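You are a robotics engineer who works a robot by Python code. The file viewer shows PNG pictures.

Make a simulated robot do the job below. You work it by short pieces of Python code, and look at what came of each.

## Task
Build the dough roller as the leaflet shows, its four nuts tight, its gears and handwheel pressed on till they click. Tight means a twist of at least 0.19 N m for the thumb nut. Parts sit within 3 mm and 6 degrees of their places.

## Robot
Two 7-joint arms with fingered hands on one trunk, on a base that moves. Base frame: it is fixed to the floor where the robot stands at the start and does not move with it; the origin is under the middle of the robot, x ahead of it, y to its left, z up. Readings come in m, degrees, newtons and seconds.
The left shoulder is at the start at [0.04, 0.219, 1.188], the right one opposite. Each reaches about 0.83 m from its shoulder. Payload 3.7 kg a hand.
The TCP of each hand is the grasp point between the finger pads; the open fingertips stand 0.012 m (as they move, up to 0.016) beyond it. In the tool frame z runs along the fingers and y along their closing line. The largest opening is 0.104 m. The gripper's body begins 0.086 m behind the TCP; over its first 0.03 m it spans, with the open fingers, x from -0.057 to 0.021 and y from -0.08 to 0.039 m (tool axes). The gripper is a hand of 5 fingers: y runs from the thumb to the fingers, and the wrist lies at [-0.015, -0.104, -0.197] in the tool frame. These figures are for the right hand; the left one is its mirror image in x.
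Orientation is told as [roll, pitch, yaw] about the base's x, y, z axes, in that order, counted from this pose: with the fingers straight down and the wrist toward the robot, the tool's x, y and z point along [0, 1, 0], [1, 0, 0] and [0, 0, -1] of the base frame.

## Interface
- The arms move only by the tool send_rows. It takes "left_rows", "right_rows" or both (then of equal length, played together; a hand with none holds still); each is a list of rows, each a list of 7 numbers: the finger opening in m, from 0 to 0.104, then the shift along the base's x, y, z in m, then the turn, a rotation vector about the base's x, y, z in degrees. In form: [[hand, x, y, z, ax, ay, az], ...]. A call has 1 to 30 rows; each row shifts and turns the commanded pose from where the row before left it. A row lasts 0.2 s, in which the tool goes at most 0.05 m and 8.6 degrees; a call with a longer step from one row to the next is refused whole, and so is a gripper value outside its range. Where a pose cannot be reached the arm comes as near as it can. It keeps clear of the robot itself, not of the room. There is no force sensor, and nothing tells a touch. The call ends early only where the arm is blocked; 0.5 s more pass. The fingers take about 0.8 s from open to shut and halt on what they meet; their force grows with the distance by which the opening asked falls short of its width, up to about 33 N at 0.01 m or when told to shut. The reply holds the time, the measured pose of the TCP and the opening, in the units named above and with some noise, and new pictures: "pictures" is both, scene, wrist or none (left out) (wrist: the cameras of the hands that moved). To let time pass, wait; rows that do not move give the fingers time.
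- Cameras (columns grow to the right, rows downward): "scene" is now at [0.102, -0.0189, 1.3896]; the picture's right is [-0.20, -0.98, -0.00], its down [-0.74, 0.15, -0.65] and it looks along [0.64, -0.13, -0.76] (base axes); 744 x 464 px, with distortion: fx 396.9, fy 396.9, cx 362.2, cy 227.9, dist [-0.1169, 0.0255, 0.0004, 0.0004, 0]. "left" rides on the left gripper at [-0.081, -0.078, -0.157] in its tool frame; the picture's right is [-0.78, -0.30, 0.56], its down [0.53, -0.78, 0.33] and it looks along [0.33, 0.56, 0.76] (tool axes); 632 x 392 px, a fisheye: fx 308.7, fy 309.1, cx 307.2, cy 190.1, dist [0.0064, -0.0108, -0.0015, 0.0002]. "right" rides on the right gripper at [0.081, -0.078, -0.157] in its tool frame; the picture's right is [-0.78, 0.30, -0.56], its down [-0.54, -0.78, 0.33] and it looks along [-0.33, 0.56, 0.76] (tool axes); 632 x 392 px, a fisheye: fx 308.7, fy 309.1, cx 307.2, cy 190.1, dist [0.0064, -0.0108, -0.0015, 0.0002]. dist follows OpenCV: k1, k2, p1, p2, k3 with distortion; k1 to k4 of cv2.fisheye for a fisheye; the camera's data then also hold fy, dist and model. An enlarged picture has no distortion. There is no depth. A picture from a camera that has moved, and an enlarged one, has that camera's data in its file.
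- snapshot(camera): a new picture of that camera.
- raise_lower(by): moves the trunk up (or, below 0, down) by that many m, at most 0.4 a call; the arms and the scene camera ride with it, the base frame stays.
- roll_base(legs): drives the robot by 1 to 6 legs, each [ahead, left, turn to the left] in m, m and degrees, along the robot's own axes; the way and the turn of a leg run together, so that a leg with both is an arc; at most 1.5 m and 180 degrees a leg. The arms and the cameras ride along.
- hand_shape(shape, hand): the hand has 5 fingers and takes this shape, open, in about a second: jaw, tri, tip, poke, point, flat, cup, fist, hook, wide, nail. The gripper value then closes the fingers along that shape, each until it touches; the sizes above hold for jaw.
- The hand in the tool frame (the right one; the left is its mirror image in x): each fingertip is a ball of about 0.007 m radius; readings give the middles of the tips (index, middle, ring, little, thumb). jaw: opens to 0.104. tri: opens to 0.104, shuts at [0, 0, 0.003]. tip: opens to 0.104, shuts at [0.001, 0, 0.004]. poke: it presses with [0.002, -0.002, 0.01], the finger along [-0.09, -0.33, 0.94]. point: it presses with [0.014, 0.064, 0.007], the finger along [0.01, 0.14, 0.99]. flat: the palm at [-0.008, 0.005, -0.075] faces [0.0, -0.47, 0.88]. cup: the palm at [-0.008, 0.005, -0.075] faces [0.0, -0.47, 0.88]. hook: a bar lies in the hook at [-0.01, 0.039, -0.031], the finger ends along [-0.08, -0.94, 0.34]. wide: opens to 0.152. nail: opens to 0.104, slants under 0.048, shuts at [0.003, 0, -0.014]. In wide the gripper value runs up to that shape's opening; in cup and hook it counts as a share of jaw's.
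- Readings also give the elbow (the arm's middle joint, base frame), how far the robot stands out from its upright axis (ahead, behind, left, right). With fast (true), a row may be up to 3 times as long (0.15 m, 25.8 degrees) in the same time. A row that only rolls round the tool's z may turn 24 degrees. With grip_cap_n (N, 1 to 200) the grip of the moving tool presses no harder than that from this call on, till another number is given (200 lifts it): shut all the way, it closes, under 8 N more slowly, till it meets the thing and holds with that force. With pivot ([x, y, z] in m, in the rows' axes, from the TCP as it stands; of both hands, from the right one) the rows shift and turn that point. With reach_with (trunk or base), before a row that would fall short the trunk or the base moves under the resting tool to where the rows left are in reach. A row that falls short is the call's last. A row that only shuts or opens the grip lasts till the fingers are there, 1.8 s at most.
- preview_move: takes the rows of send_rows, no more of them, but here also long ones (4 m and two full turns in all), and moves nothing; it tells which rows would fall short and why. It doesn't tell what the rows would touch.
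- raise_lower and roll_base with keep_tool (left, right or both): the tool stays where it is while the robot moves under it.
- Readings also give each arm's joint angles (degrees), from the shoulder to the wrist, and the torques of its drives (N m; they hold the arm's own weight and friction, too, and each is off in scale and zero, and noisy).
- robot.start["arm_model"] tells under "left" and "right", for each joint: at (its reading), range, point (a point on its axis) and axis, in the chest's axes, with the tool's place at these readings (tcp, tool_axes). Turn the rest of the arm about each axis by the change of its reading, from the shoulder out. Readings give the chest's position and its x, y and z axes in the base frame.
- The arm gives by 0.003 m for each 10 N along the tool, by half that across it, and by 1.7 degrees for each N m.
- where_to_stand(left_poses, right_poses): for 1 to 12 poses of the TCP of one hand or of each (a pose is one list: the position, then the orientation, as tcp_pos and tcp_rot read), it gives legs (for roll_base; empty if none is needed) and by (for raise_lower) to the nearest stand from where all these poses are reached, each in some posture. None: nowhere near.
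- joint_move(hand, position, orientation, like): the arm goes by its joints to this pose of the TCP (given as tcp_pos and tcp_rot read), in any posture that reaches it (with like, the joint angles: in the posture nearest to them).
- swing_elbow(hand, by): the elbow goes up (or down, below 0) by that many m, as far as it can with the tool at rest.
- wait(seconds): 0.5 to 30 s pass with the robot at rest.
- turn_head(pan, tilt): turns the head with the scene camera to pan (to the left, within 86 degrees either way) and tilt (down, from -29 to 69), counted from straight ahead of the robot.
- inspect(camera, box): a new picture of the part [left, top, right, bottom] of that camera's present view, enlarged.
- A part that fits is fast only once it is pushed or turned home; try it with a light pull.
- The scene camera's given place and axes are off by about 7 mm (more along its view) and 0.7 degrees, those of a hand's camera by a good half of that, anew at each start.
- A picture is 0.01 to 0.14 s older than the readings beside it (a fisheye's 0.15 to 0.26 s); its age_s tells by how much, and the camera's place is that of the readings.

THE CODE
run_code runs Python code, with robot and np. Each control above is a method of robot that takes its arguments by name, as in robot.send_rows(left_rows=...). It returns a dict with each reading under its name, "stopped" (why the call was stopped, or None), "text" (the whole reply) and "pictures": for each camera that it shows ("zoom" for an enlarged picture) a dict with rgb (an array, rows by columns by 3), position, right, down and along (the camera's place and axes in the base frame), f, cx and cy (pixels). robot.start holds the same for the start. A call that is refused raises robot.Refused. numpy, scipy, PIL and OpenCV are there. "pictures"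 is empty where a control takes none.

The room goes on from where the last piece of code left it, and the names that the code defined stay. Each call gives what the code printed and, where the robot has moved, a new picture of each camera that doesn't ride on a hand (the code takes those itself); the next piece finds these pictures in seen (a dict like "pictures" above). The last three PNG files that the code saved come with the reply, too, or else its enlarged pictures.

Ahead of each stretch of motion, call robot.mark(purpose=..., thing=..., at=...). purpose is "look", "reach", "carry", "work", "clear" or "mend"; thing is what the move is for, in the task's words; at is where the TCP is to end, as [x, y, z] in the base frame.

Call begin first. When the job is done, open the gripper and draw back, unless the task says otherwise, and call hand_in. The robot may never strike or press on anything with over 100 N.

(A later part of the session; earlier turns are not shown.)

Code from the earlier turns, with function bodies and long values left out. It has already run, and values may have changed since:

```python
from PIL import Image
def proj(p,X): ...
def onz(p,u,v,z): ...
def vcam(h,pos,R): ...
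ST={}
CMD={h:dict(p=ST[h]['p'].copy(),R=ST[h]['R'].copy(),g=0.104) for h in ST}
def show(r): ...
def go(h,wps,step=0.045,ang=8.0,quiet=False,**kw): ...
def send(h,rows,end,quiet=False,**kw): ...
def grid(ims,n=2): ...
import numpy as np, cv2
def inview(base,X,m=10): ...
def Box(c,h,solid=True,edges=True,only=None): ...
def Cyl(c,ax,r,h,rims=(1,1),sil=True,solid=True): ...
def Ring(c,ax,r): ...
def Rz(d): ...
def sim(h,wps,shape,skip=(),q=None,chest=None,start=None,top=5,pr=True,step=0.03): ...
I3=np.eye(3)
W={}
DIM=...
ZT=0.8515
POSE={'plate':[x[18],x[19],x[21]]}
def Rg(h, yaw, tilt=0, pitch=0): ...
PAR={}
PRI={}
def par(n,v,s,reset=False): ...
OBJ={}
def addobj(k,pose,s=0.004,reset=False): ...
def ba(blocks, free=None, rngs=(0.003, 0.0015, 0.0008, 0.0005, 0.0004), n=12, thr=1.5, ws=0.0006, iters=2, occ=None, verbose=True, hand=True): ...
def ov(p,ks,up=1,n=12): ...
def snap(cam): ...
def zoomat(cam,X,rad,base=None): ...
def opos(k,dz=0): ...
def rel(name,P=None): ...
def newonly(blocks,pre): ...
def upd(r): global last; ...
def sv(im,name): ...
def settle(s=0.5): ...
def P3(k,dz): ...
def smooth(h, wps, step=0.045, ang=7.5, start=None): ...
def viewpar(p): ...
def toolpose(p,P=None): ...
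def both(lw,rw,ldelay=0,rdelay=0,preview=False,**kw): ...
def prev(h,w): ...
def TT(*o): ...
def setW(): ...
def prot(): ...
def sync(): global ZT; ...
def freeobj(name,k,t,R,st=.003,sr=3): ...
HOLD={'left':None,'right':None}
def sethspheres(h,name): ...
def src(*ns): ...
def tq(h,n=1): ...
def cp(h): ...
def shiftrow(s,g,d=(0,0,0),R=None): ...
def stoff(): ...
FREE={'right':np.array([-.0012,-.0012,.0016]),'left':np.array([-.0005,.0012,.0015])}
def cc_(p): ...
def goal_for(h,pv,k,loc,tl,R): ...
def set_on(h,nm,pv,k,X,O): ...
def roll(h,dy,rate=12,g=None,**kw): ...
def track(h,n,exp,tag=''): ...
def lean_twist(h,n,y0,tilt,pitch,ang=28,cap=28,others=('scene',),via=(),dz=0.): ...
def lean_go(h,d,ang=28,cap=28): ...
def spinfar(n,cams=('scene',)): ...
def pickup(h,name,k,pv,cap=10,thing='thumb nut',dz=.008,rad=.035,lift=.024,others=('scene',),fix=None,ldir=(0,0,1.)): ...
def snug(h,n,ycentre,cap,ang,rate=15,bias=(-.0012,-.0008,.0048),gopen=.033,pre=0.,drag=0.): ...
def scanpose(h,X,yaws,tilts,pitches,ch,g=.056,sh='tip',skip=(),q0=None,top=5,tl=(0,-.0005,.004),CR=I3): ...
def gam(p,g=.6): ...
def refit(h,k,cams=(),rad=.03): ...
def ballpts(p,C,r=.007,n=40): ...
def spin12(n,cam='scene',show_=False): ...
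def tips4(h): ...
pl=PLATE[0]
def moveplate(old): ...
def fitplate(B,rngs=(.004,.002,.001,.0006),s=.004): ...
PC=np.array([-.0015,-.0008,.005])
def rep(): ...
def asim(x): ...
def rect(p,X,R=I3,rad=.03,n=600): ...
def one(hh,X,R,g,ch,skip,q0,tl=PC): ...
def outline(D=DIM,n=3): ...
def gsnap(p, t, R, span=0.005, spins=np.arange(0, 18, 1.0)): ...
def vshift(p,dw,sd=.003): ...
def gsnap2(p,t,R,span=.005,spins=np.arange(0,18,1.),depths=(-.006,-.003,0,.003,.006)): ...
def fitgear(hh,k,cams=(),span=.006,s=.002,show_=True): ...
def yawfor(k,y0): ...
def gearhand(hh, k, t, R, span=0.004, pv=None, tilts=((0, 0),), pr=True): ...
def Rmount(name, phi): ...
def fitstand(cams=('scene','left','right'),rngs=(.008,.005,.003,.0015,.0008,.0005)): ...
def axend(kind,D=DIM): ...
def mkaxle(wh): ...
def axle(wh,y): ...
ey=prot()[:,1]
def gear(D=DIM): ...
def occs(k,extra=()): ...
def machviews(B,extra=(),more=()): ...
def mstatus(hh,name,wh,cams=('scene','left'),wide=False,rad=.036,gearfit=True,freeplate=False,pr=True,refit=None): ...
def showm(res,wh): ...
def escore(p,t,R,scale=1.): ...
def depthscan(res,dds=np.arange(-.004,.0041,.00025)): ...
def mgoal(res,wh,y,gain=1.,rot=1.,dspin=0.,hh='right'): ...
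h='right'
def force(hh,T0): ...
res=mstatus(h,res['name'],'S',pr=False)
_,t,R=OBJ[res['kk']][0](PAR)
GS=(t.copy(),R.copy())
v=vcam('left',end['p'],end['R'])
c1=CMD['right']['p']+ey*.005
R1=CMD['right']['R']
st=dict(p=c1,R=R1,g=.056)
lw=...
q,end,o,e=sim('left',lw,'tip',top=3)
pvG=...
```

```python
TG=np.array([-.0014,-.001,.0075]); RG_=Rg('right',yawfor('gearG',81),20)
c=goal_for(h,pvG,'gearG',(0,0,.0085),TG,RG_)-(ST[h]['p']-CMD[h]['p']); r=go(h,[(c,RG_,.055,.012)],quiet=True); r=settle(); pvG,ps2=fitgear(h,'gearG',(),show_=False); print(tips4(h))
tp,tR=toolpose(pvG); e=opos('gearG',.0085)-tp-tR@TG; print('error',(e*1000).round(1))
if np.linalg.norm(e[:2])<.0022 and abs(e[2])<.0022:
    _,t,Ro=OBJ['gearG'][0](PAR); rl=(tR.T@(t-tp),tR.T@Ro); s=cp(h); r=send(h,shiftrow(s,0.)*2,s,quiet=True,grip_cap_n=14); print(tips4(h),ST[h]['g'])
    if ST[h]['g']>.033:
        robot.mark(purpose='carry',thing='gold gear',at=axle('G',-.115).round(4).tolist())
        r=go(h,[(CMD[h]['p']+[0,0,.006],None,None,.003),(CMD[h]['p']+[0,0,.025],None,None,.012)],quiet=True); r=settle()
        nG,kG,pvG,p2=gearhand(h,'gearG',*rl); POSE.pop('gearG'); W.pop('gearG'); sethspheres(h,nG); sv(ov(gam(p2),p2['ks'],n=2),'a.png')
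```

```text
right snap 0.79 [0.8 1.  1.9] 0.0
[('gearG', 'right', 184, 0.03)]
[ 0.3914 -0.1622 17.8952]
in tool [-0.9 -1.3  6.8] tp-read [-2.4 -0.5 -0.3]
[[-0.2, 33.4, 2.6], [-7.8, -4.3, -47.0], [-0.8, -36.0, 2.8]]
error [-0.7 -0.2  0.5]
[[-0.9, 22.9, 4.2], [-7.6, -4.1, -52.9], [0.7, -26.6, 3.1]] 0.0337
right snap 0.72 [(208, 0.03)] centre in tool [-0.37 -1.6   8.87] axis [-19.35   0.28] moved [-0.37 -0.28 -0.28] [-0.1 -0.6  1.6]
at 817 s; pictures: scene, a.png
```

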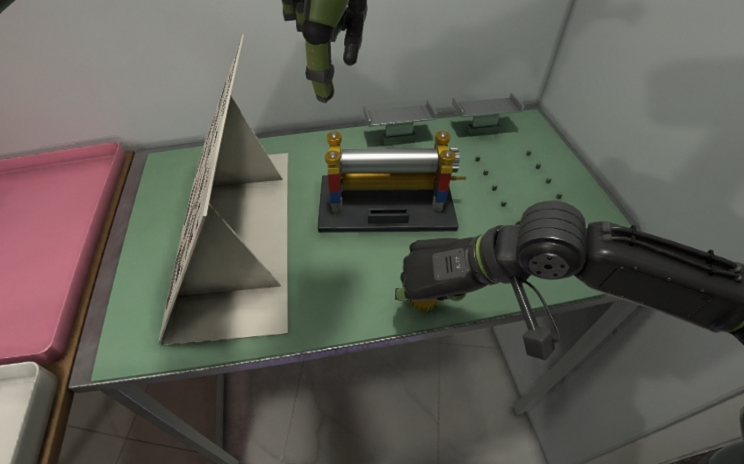

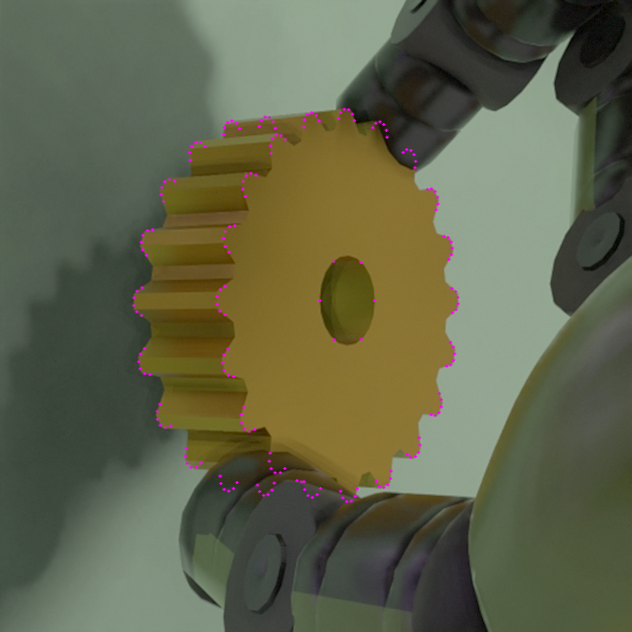

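```python
def spinof(R): xx=prot().T@R[:,0]; return np.degrees(np.arctan2(xx[0],xx[2]))%18
freeobj('gS','gearS',GS[0],GS[1],.001,.3); PRI['gS.r1']=(0,.1)
sS=spinof(GS[1]); s0=spinof(Rmount(nG,0)@rel(nG)[1]); PHI=13+((9-sS-s0-13)%18); print(sS,s0,PHI)
RM=Rmount(nG,PHI); tG=rel(nG)[0]; pH=axle('G',-.1407-.012)-RM@tG-stoff()+prot()@np.array([.0011,0,.0045]); c1=CMD[h]['p']
rw=smooth(h,[(c1+[.03,-.05,.04],Rg(h,66,5),None),(np.array([.50,-.32,.955]),Rg(h,20,-35,8),None),(pH-ey*.022+[-.005,0,.006],RM,None)])+[(pH,RM,None,.012)]
q,end,o,e=sim(h,rw,'tip',top=6); t_=prev(h,rw); print(len(rw),t_)
if t_.startswith('every') and o[0][0]>=8:
    r=go(h,rw,quiet=True); r=settle(); print(last['right_joint angles'],tips4(h)); res=mstatus(h,nG,'G',wide=True); showm(res,'G')
```

```text
1.9797299134268656 7.506031357504099 17.514238729069035
right n 37 ikerr 0.000 q [ 42.  55. -44.  61. 130. -49.  14.] elbow [ 0.19 -0.46  1.06] [(13, 'rollG', 'held', 36), (31, 'table', 'little', 36), (34, 'gS', 'held', 36), (37, 'rollS', 'held', 36), (46, 'plate', 'held', 36), (50, 'red2', 'held', 36)]
19 every row is in reach
[41.8, 55.8, -43.6, 63.1, 128.4, -48.4, 16.1] [[-0.1, 23.2, 4.0], [-7.8, -2.5, -57.9], [0.7, -26.6, 3.1]]
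prealign 0.14 [ 2.5 -1.8  0.5  0.3  0.1 -0. ]
depth 0.2 [np.float64(0.4), np.float64(0.2)] [0.61 0.64]
[('axS', 'r', 11, 0.12), ('axG', 'r', 39, 0.2), ('axS', 's', 7, 0.29), ('axG', 's', 28, 0.09), ('axS', 'l', 6, 0.29), ('axG', 'l', 23, 0.09), ('gearG_', 'r', 312, 0.05), ('gearG_', 's', 337, 0.05), ('gearG_', 'l', 326, 0.06)]
inner face at [   3.33 -154.49    2.56] tilt x,z [0.32 1.31] spin 6.0 slip [-0.03  0.15 -0.09] axle y [-0.82, -0.63] err [ 0.1 -1.2 -0.5]
at 822 s; pictures: scene, a.png
```

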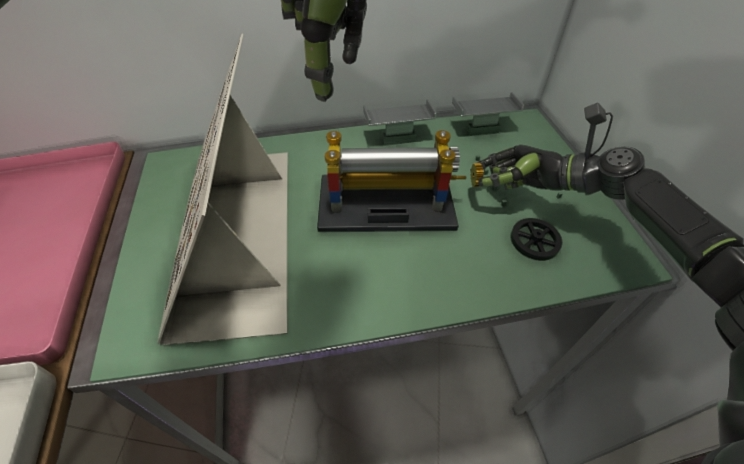

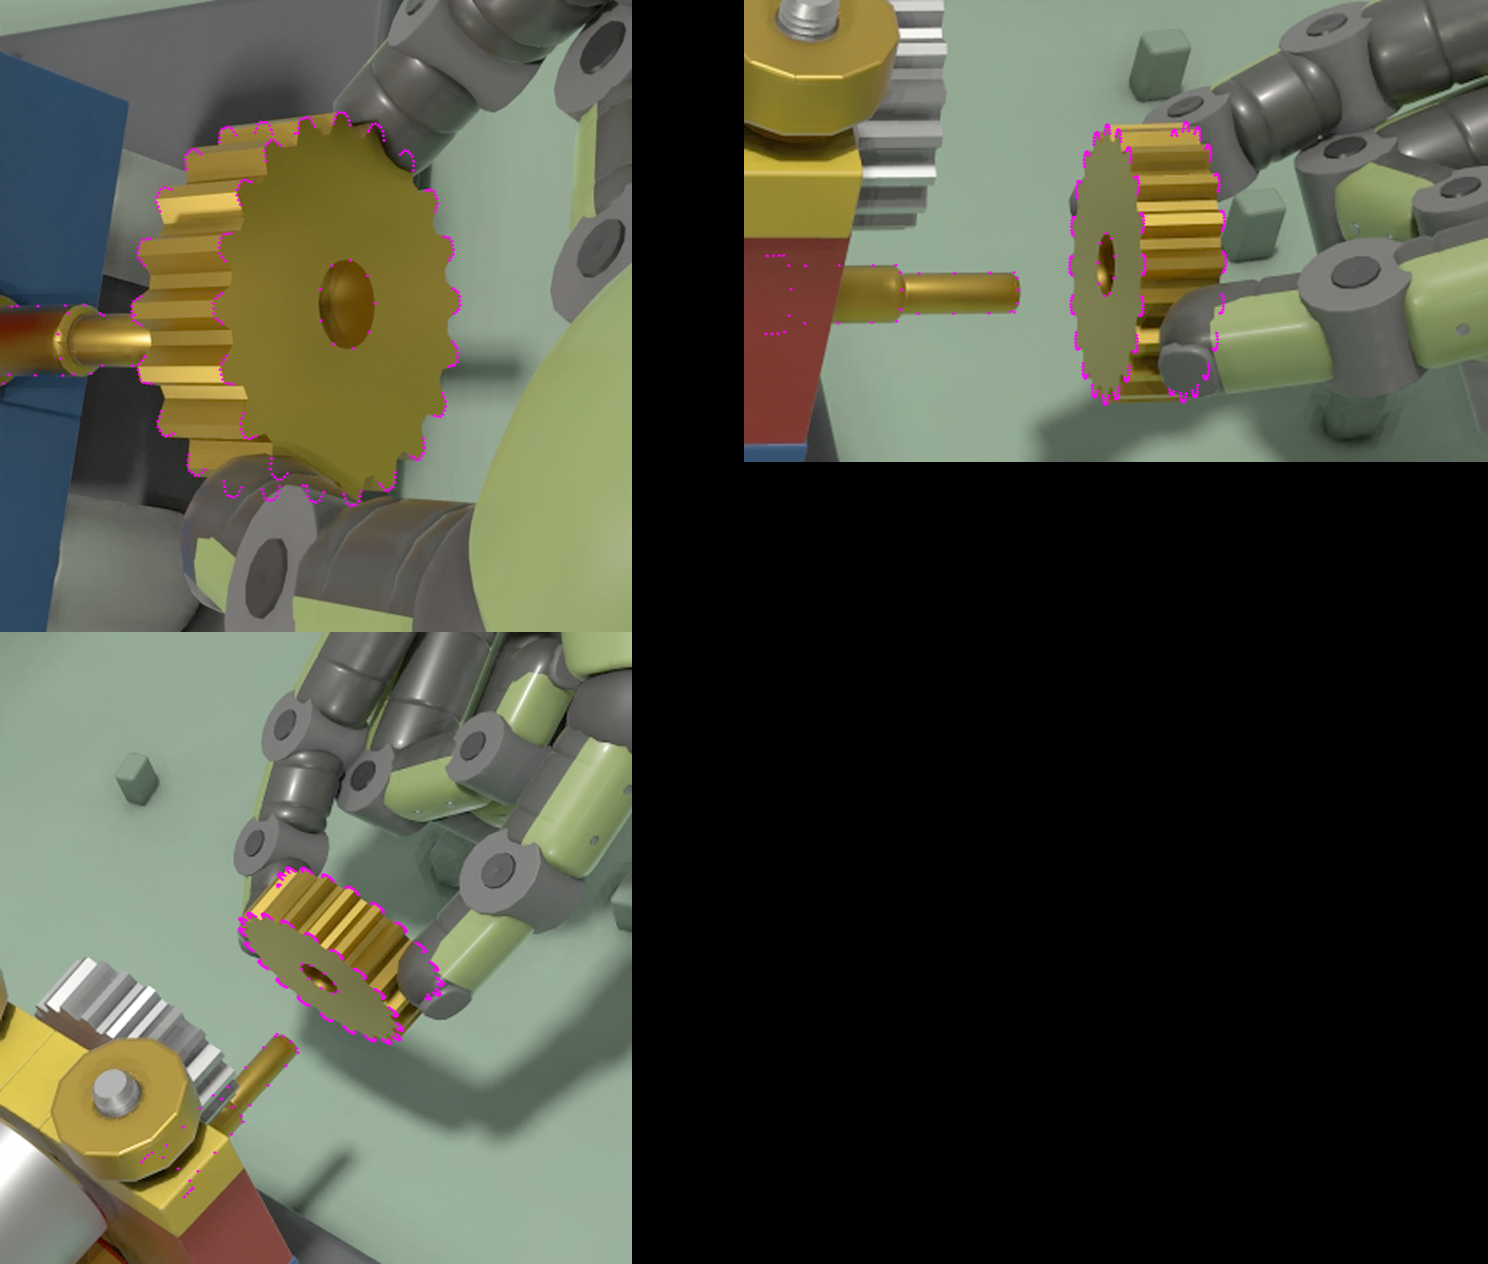

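```python
XTRA=['gS']
def occs(k,extra=()): return [W[w] for w in W if w in POSE and len(POSE[w])>3 and 'p_'+w!=k and w!=k and not(k.startswith('ax') and w=='roll'+k[2])]+[W[x] for x in XTRA if x!=k]+list(extra)
def fitmounted(name,k0,pv,extra=(),span=.003):
    _,t,R=OBJ[name][0](PAR); p=zoomat(pv['cam'],t+R[:,2]*.008,.034,pv); sc,dw,a=gsnap2(p,t,R,span,depths=(-.0015,0,.0015)); freeobj(name,k0,t+dw,R@Rz(a),.001,1.); PRI[name+'.r1']=(0,.05); p['ks']=[name]; p['occ']=occs(name,extra)
    ba([(p,name)],free=lambda m:m.startswith(name+'.'),rngs=(.0008,.0005,.0003),n=3,verbose=False); _,t,R=OBJ[name][0](PAR); zz=prot().T@R[:,2]
    print(name,round(sc,2),[s[2:4] for s in ba.stats],'inner face in plate',(prot().T@(t-opos(pl))*1000).round(2),'tilt',np.degrees([zz[0],zz[2]]).round(2),'spin',round(spinof(R),1)); return spinof(R),p
sS,pS_=fitmounted('gS','gearS',res['pv'],[OBJ[res['kk']][0](PAR)])
ds=(9-sS-res['spin']+9)%18-9; p_,R_=mgoal(res,'G',-.1435,dspin=ds); print('dspin',ds)
r=go(h,[(p_-ey*.003,R_,None,.01),(p_,R_,None,.005)],quiet=True); r=settle(); res=mstatus(h,res['name'],'G',pr=False)
if np.hypot(res['off'][0],res['off'][2])<.002:
    T0=tq(h); p_,R_=mgoal(res,'G',-.1245,gain=.9); r=go(h,[(p_-ey*.017,R_,None,.005),(p_,R_,None,.006)],quiet=True); r=settle(); res=mstatus(h,res['name'],'G',pr=False); print(force(h,T0))
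sS,pS_=fitmounted('gS','gearS',res['pv'],[OBJ[res['kk']][0](PAR)]); sv(grid([ov(gam(pS_),['gS',res['kk']],n=2)]+[ov(gam(p),[res['kk']],n=3) for p in res['ps']],2),'a.png')
```

```text
gS 0.73 [(269, 0.05)] inner face in plate [   1.03 -105.86  106.26] tilt [ 0.25 -0.28] spin 17.1
dspin 3.9016937094518482
inner face at [  -0.93 -142.84   -0.76] tilt x,z [ 0.36 -0.15] spin 9.8 slip [0.01 0.1  0.08] axle y [-0.76, -0.85] err [-0.9  0.5 -0.7]
inner face at [  -0.71 -124.61    0.53] tilt x,z [-0.19 -0.13] spin 9.8 slip [ 0.03 -0.01 -0.08] axle y [-0.57, -1.02] err [-1.6  0.9 -0.6]
[ 0.7  1.  -0.7]
gS 0.73 [(264, 0.04)] inner face in plate [   1.12 -105.43  105.98] tilt [ 0.29 -0.19] spin 17.0
at 825 s; pictures: scene, a.png
```

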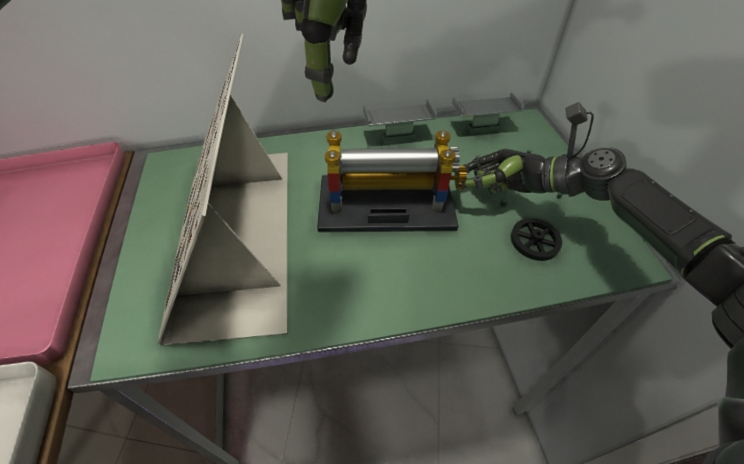

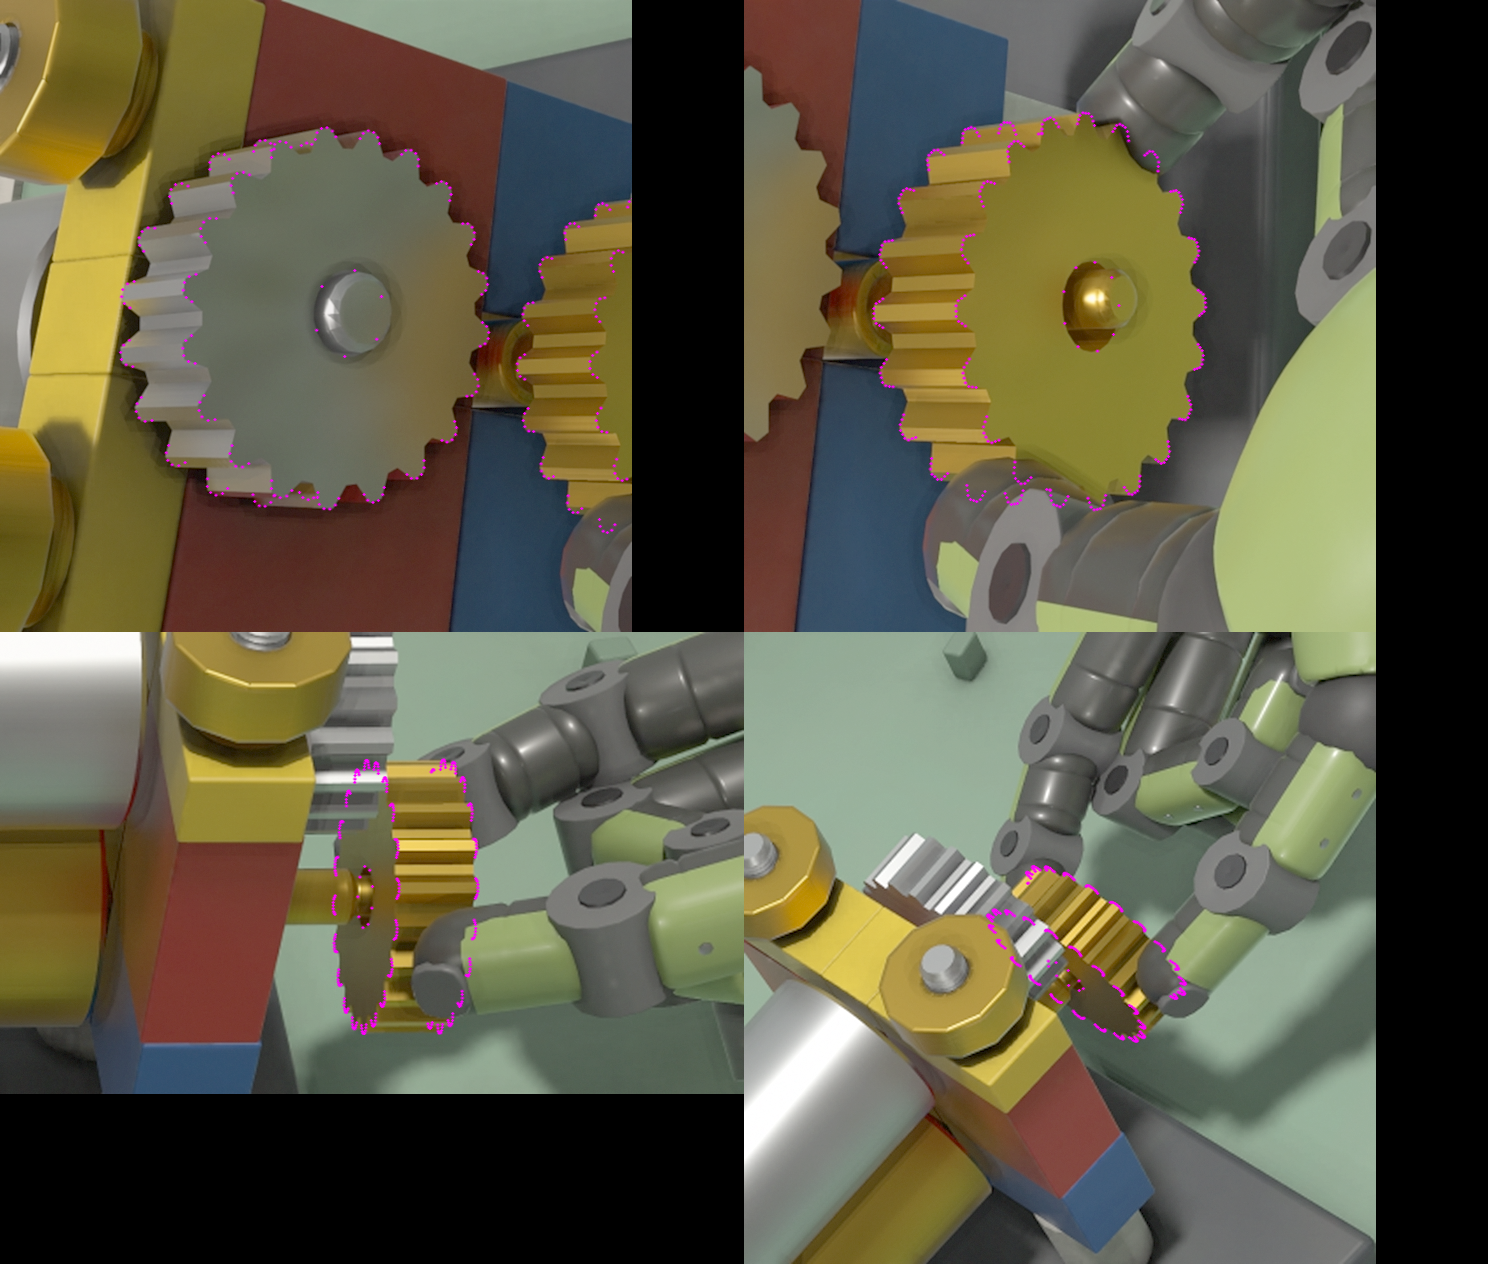

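```python
p_,R_=mgoal(res,'G',-.1130,gain=.9,rot=0); d=p_-CMD[h]['p']; r=go(h,[(CMD[h]['p']+d-ey*(d@ey-.0012),R_,None),(p_,R_,None,.003)],quiet=True); r=settle(); res=mstatus(h,res['name'],'G',pr=False); print(force(h,T0))
if res['off'][1]>-.1155 and np.abs(res['slip']).max()<.0012:
    robot.mark(purpose='work',thing='gold gear',at=(p_+ey*.009).round(4).tolist())
    p_,R_=mgoal(res,'G',-.1030,gain=.5,rot=0); r=go(h,[(p_,R_,None,.003)],quiet=True); r=settle(); res=mstatus(h,res['name'],'G',pr=False); print(force(h,T0),tips4(h))
sS,pS_=fitmounted('gS','gearS',res['pv'],[OBJ[res['kk']][0](PAR)]); sv(grid([ov(gam(pS_),['gS',res['kk']],n=2)]+[ov(gam(p),[res['kk']],n=3) for p in res['ps']],2),'a.png')
```

```text
inner face at [  -0.27 -112.7     0.08] tilt x,z [0.06 0.01] spin 9.5 slip [-0.08 -0.13 -0.18] axle y [-0.66, -0.95] err [-2.1  0.8 -1.1]
[ 1.6  2.4 -0.7]
inner face at [   0.11 -104.76    0.4 ] tilt x,z [-0.05 -0.04] spin 10.3 slip [-0.08 -0.14 -0.63] axle y [-0.29, -0.98] err [-1.7  0.6 -1.5]
[ 0.8  3.9 -0.6] [[-0.1, 23.2, 4.0], [-7.8, -2.5, -57.9], [-0.1, -26.1, 2.0]]
gS 0.73 [(268, 0.04)] inner face in plate [   1.04 -105.55  106.06] tilt [ 0.2 -0.1] spin 17.1
at 829 s; pictures: scene, a.png
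```

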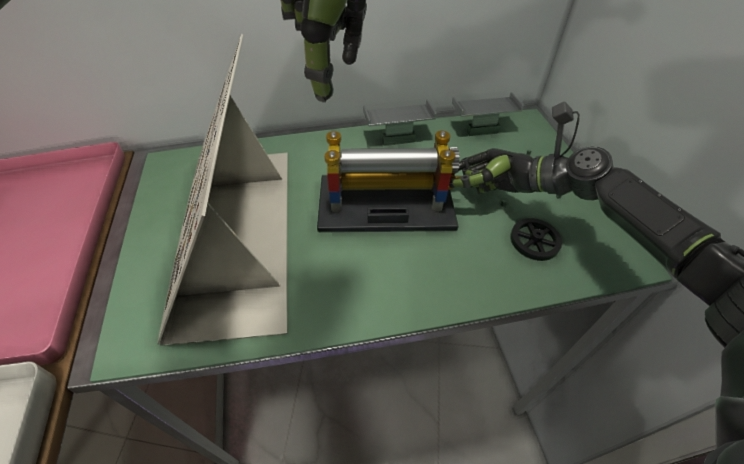

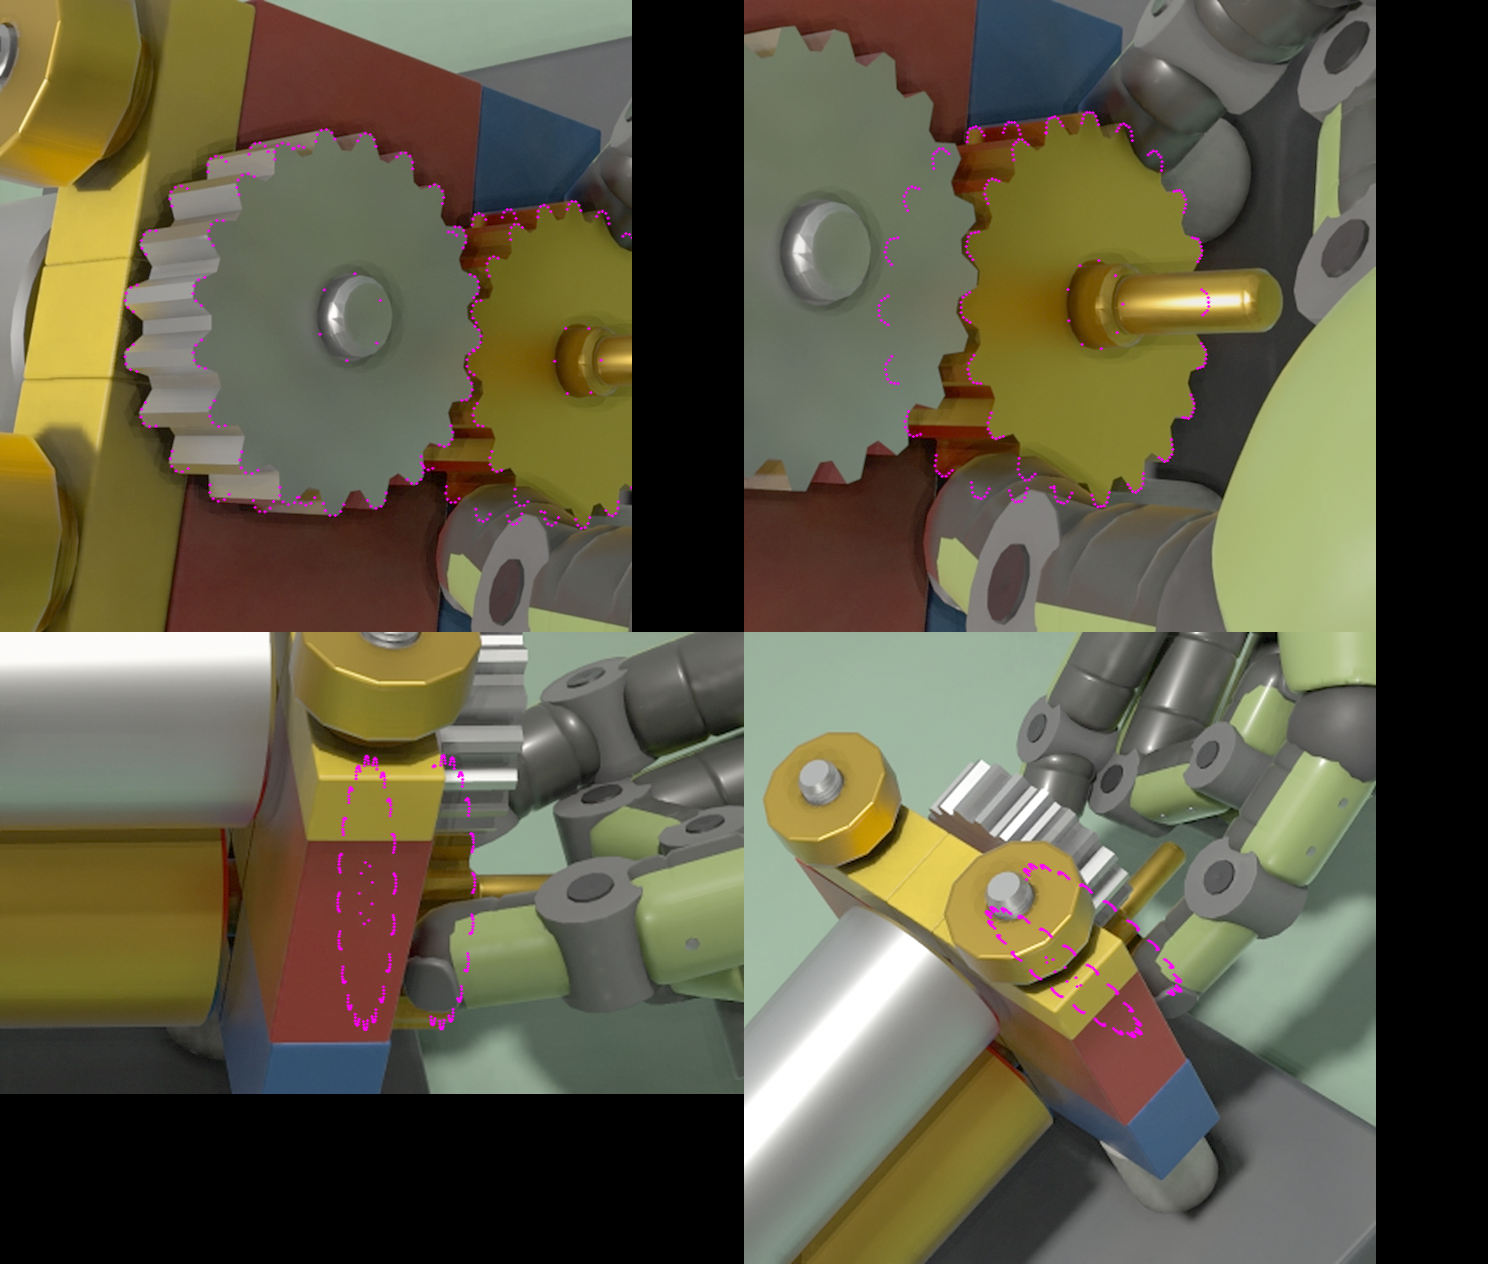

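```python
T0=T0+0; r=go(h,[(CMD[h]['p']+ey*.010,None,None,.0025)],quiet=True,grip_cap_n=20); F1=force(h,T0); res=mstatus(h,res['name'],'G',pr=False); print('force',F1,tips4(h)); im1=ov(gam(res['ps'][1]),[res['kk']],n=3); im2=ov(gam(res['ps'][0]),[res['kk']],n=3)
r=go(h,[(CMD[h]['p']-ey*.018,None,None,.004)],quiet=True,grip_cap_n=14); r=settle(); res=mstatus(h,res['name'],'G',pr=False); print('pull force',force(h,T0),tips4(h))
sv(grid([im2,im1]+[ov(gam(p),[res['kk']],n=3) for p in res['ps'][:2]],2),'a.png')
```

```text
inner face at [   0.   -104.03    0.03] tilt x,z [0.13 0.06] spin 7.7 slip [-0.34 -0.03 -1.5 ] axle y [-0.04, -0.98] err [-0.8 -5.5 -0.8]
force [ 5.4 15.4 -1.9] [[0.0, 22.1, 4.3], [-7.5, -2.4, -58.8], [-0.6, -26.1, 3.1]]
inner face at [  -0.23 -105.54    0.17] tilt x,z [ 0.16 -0.05] spin 11.0 slip [1.38 0.41 2.61] axle y [-0.21, -1.01] err [-2.5  5.6 -2.5]
pull force [ 0.7 -4.   0.5] [[1.2, 22.7, 3.7], [-7.5, -2.4, -58.8], [0.5, -26.4, 2.8]]
at 832 s; pictures: scene, a.png
```

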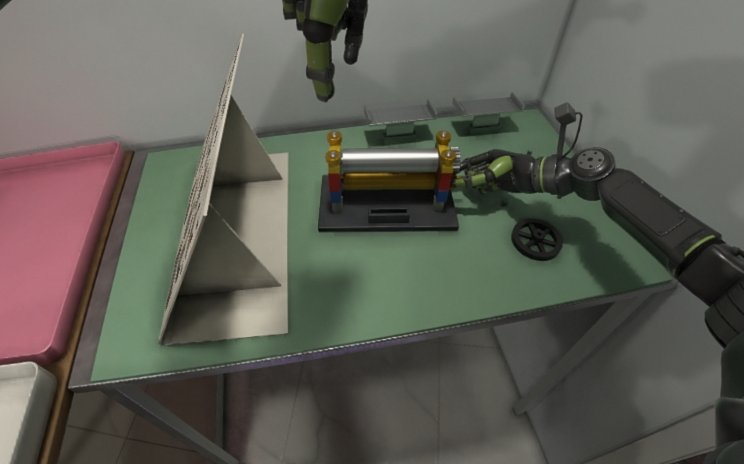

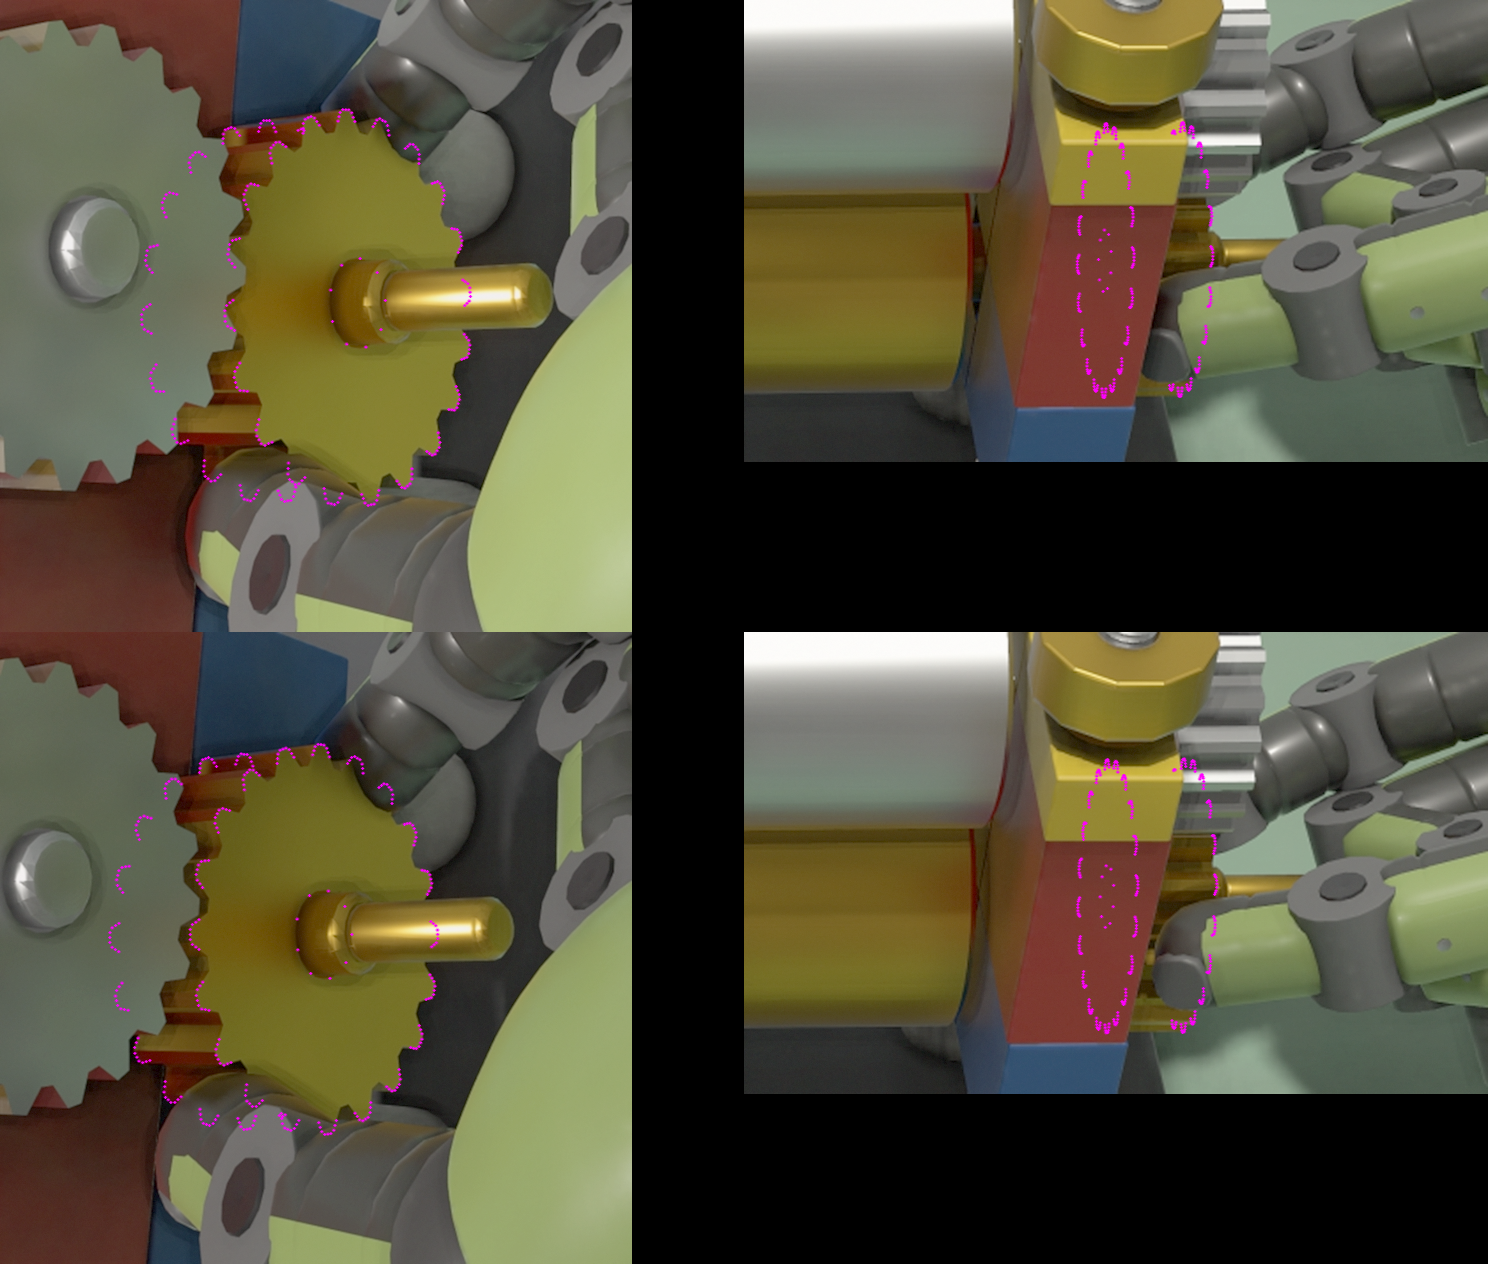

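```python
_,t,R=OBJ[res['kk']][0](PAR); W['gG']=([Cyl([0,0,.006],2,.0214,.006)],t,R); freeobj('gG','gearG',t,R,.001,.3); XTRA.append('gG'); HOLD['right']=None
DIM.update(wR=.044,wi=.035,wt=.012,wH=.020,wr=.011,wo=.0035)
def wheel(D=DIM):
    t=D['wt']; S=lambda **k:k
    rim=Cyl([0,0,t/2],2,D['wR'],t/2); rim['solid']=False
    P_=[rim,Ring([0,0,t],2,D['wi']),Ring([0,0,0],2,D['wi']),Cyl([0,0,(D['wH']+.011)/2],2,D['wr'],(D['wH']-.011)/2,rims=(0,1),sil=True),Ring([0,0,D['wH']],2,D['wo']),Ring([0,0,0],2,D['wo'])]
    return P_
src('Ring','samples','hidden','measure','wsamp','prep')
print(Cyl([0,0,0],2,.01,.01),Ring([0,0,0],2,.01))
B={c:snap(c) for c in('scene','left','right')}; sv(grid([Image.fromarray(gam(zoomat(c,P3('wheel',.008),.055,B[c]),.45)['rgb']) for c in B if inview(B[c],P3('wheel',.008),3)],2),'a.png')
```

```text
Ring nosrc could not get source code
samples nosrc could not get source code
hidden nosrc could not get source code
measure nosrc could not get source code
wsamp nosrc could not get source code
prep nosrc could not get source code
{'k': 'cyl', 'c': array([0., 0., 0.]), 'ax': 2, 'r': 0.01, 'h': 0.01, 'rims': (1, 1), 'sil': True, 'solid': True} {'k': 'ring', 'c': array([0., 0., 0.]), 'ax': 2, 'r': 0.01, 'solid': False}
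at 832 s; pictures: a.png
```

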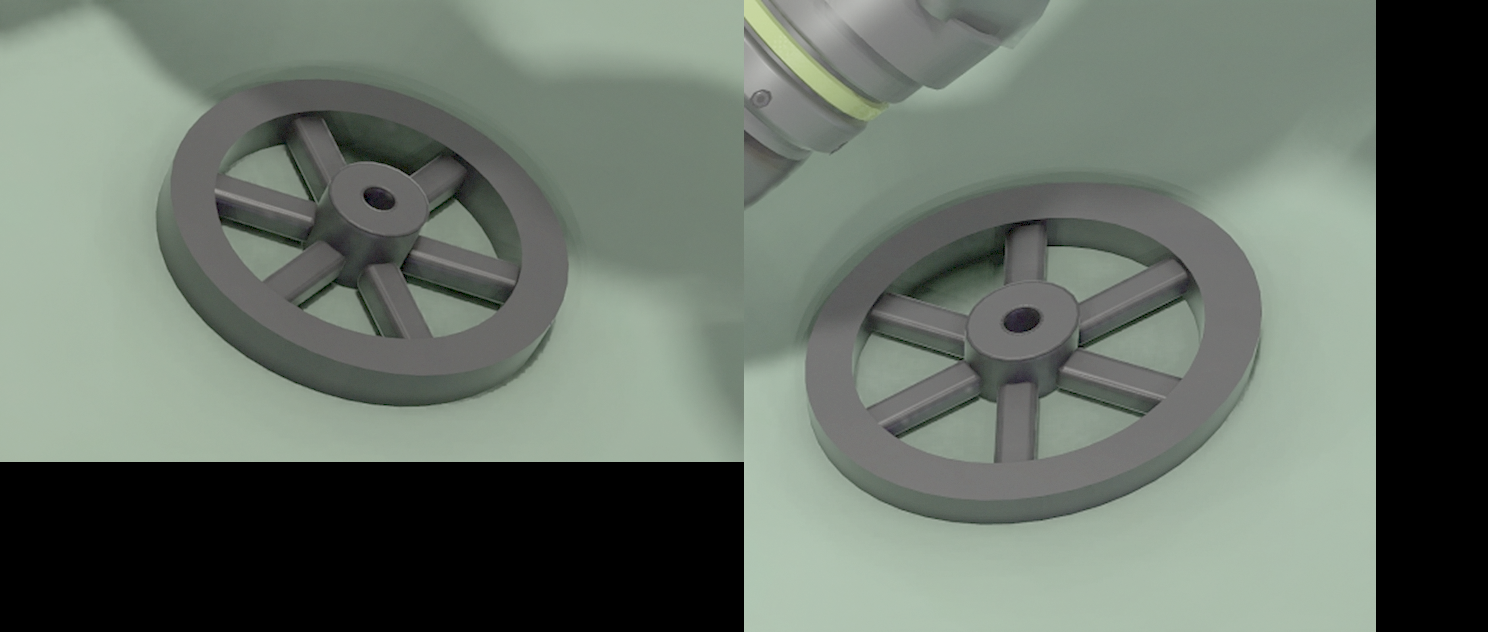

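```python
def wheel(D=DIM):
    t=D['wt']; return [Cyl([0,0,t/2],2,D['wR'],t/2),Ring([0,0,t],2,D['wi']),Ring([0,0,0],2,D['wi']),Cyl([0,0,(D['wH']+t)/2],2,D['wr'],(D['wH']-t)/2,rims=(0,1),sil=False),Ring([0,0,D['wH']],2,D['wo']),Ring([0,0,0],2,D['wo'])]
for m,s_ in(('wR',.001),('wi',.001),('wt',.0015),('wH',.002),('wr',.001),('wo',.0005)): par('d.'+m,DIM[m],s_,True)
addobj('wheel',POSE['wheel'],.004,True); PRI['wheel.a']=(PAR['wheel.a'],.001); print(OBJ['wheel'][1])
def gz(c,X,rad,b,g=.5):
    p=zoomat(c,X,rad,b); p['rgb']=gam(p,g)['rgb']; return p
ps=[]
for c in('scene','left'):
    p=gz(c,P3('wheel',.008),.055,B[c]); p['ks']=['wheel']; p['occ']=[]; ps.append(p)
nbm,_=machviews({c:B[c] for c in('scene','left')}); nb=[(p,'wheel') for p in ps]; vs=lambda m:m.startswith('v(') and newonly(nb+nbm,[])(m)
ba(nbm,free=vs,rngs=(.002,.001,.0005),n=6,verbose=False)
ba(nb,free=lambda m:m.startswith('wheel.'),rngs=(.004,.002),n=16,verbose=False); ba(nb+nbm,free=lambda m:vs(m) or m.startswith(('wheel.','d.w')),rngs=(.002,.0012,.0008,.0005),n=16,verbose=False)
print([s for s in ba.stats if s[0]=='wheel'],{m:round(PAR['d.'+m]*1000,2) for m in('wR','wi','wt','wH','wr','wo')},opos('wheel')); sv(grid([ov(p,['wheel'],n=14) for p in ps],2),'a.png')
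```

```text
['wheel.x', 'wheel.y', 'wheel.a', 'ZT', 'd.wr', 'd.wo', 'd.wR', 'd.wi', 'd.wH', 'd.wt']
[('wheel', 'scene', 240, 0.05), ('wheel', 'left', 242, 0.06)] {'wR': 44.15, 'wi': 34.08, 'wt': 11.84, 'wH': 20.09, 'wr': 10.97, 'wo': 3.5} [ 0.4796 -0.4013  0.8562]
at 832 s; pictures: a.png
```

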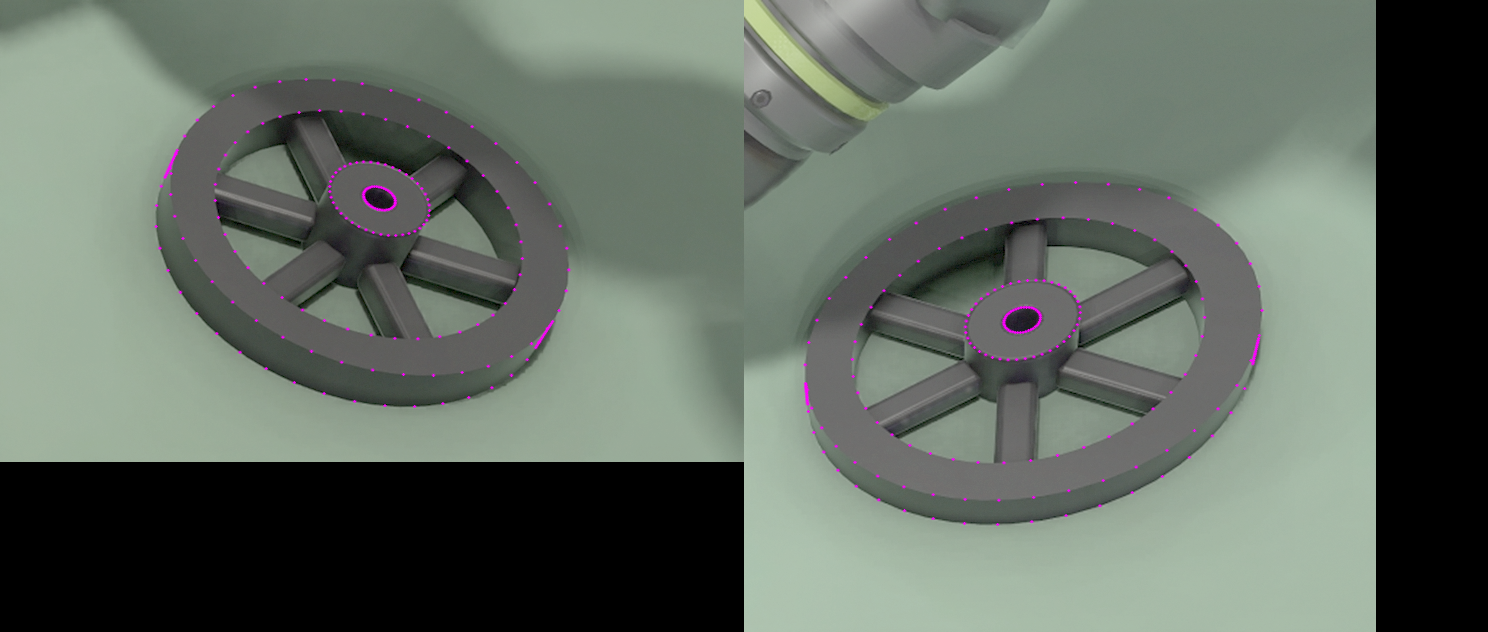

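```python
sync(); POSE['wheel']=[PAR['wheel.x'],PAR['wheel.y'],0]; setW(); c_=cc_(B['scene']); CH=[onz(c_,u,v,ZT+.006) for u,v in((503,204),(494,188),(486,173),(478,159),(559,196),(548,181),(538,166),(528,153))]; print(np.round(CH,3)[:,:2].tolist())
W['chocks']=([Box([c[0],c[1],ZT+.006],[.005,.005,.007]) for c in CH],np.zeros(3),I3)
c1=CMD[h]['p']+ey*.0055; R1=CMD[h]['R']; st=dict(p=c1,R=R1,g=.056); RW=Rg(h,-20,20); TW=np.array([-.0014,-.001,.0072]); pW=P3('wheel',.0085)-RW@TW-stoff()-FREE[h]
rw=smooth(h,[(c1-ey*.035+[0,0,.003],R1,.058),(np.array([.55,-.37,.955]),Rg(h,-12,-35,8),.085),(pW+[0,0,.03],RW,.104)],start=st)
q,end,o,e=sim(h,rw+[(pW,RW,.104)],'tip',top=8,start=st,skip=('wheel',)); print(len(rw))
robot.mark(purpose='clear',thing='gold gear',at=(c1-ey*.035).round(4).tolist())
r=go(h,[(c1,None,None)],quiet=True); r=go(h,[(None,None,.056)],quiet=True); t_=prev(h,rw); print(t_)
if t_.startswith('every'):
    robot.mark(purpose='reach',thing='handwheel',at=pW.round(4).tolist()); r=go(h,rw,quiet=True); r=settle(); show(r); print(last['right_joint angles'],tips4(h))
def fitwheel(hh,cams=(),rngs=(.005,.003,.0015,.0008,.0005)):
    B={c:snap(c) for c in(hh,)+tuple(cams)}; nb=[]
    for c in B:
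        p=gz(c,opos('wheel',.008),.058,B[c]); p['ks']=['wheel']; p['occ']=[]; nb.append((p,'wheel'))
        for m in viewpar(p)[:3]: PRI[m]=(0.,.003)
    ba(nb,free=lambda m:m.startswith('v(') and newonly(nb,[])(m),rngs=rngs,n=16); tp,tR=toolpose(B[hh]); print('in tool',(tR.T@(opos('wheel',.0085)-tp)*1000).round(1),'tp-read',((tp-ST[hh]['p'])*1000).round(1))
    sv(grid([ov(p,['wheel'],n=14) for p,k in nb],2),'a.png'); return B[hh]
pvW=fitwheel(h)
```

```text
[[0.571, -0.377], [0.616, -0.377], [0.661, -0.379], [0.706, -0.379], [0.571, -0.498], [0.615, -0.497], [0.662, -0.499], [0.706, -0.498]]
right n 31 ikerr 0.000 q [ 51.  64. -66. 108.  29. -83.  60.] elbow [ 0.17 -0.49  1.1 ] [(1, 'table', 'indextip', 30), (15, 'gG', 'indextip', 0), (18, 'gS', 'thumbtip', 0), (21, 'chocks', 'little', 1), (25, 'red2', 'thumbtip', 0), (26, 'blue2', 'indextip', 0), (26, 'rollG', 'thumbtip', 0), (29, 'spF', 'indextip', 0)]
15
every row is in reach
left [ 0.441  -0.0589  1.2309] [  0.2   0.  -28.2] gap 0.0499 err [1.  1.1 0.9]
right [ 0.4821 -0.3941  0.8977] [-20.1  -0.1 -20. ] gap 0.0965 err [-0.6  2.2 -1.7]
[54.1, 65.0, -65.5, 111.1, 31.7, -86.4, 58.9] [[-0.1, 56.4, 3.4], [-7.6, -4.2, -48.2], [-0.3, -59.9, 2.4]]
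[('wheel', 'right', 238, 0.06)]
in tool [ 3.8 -1.1 32.7] tp-read [ 1.2 -0.4 -1. ]
at 838 s; pictures: scene, a.png
```

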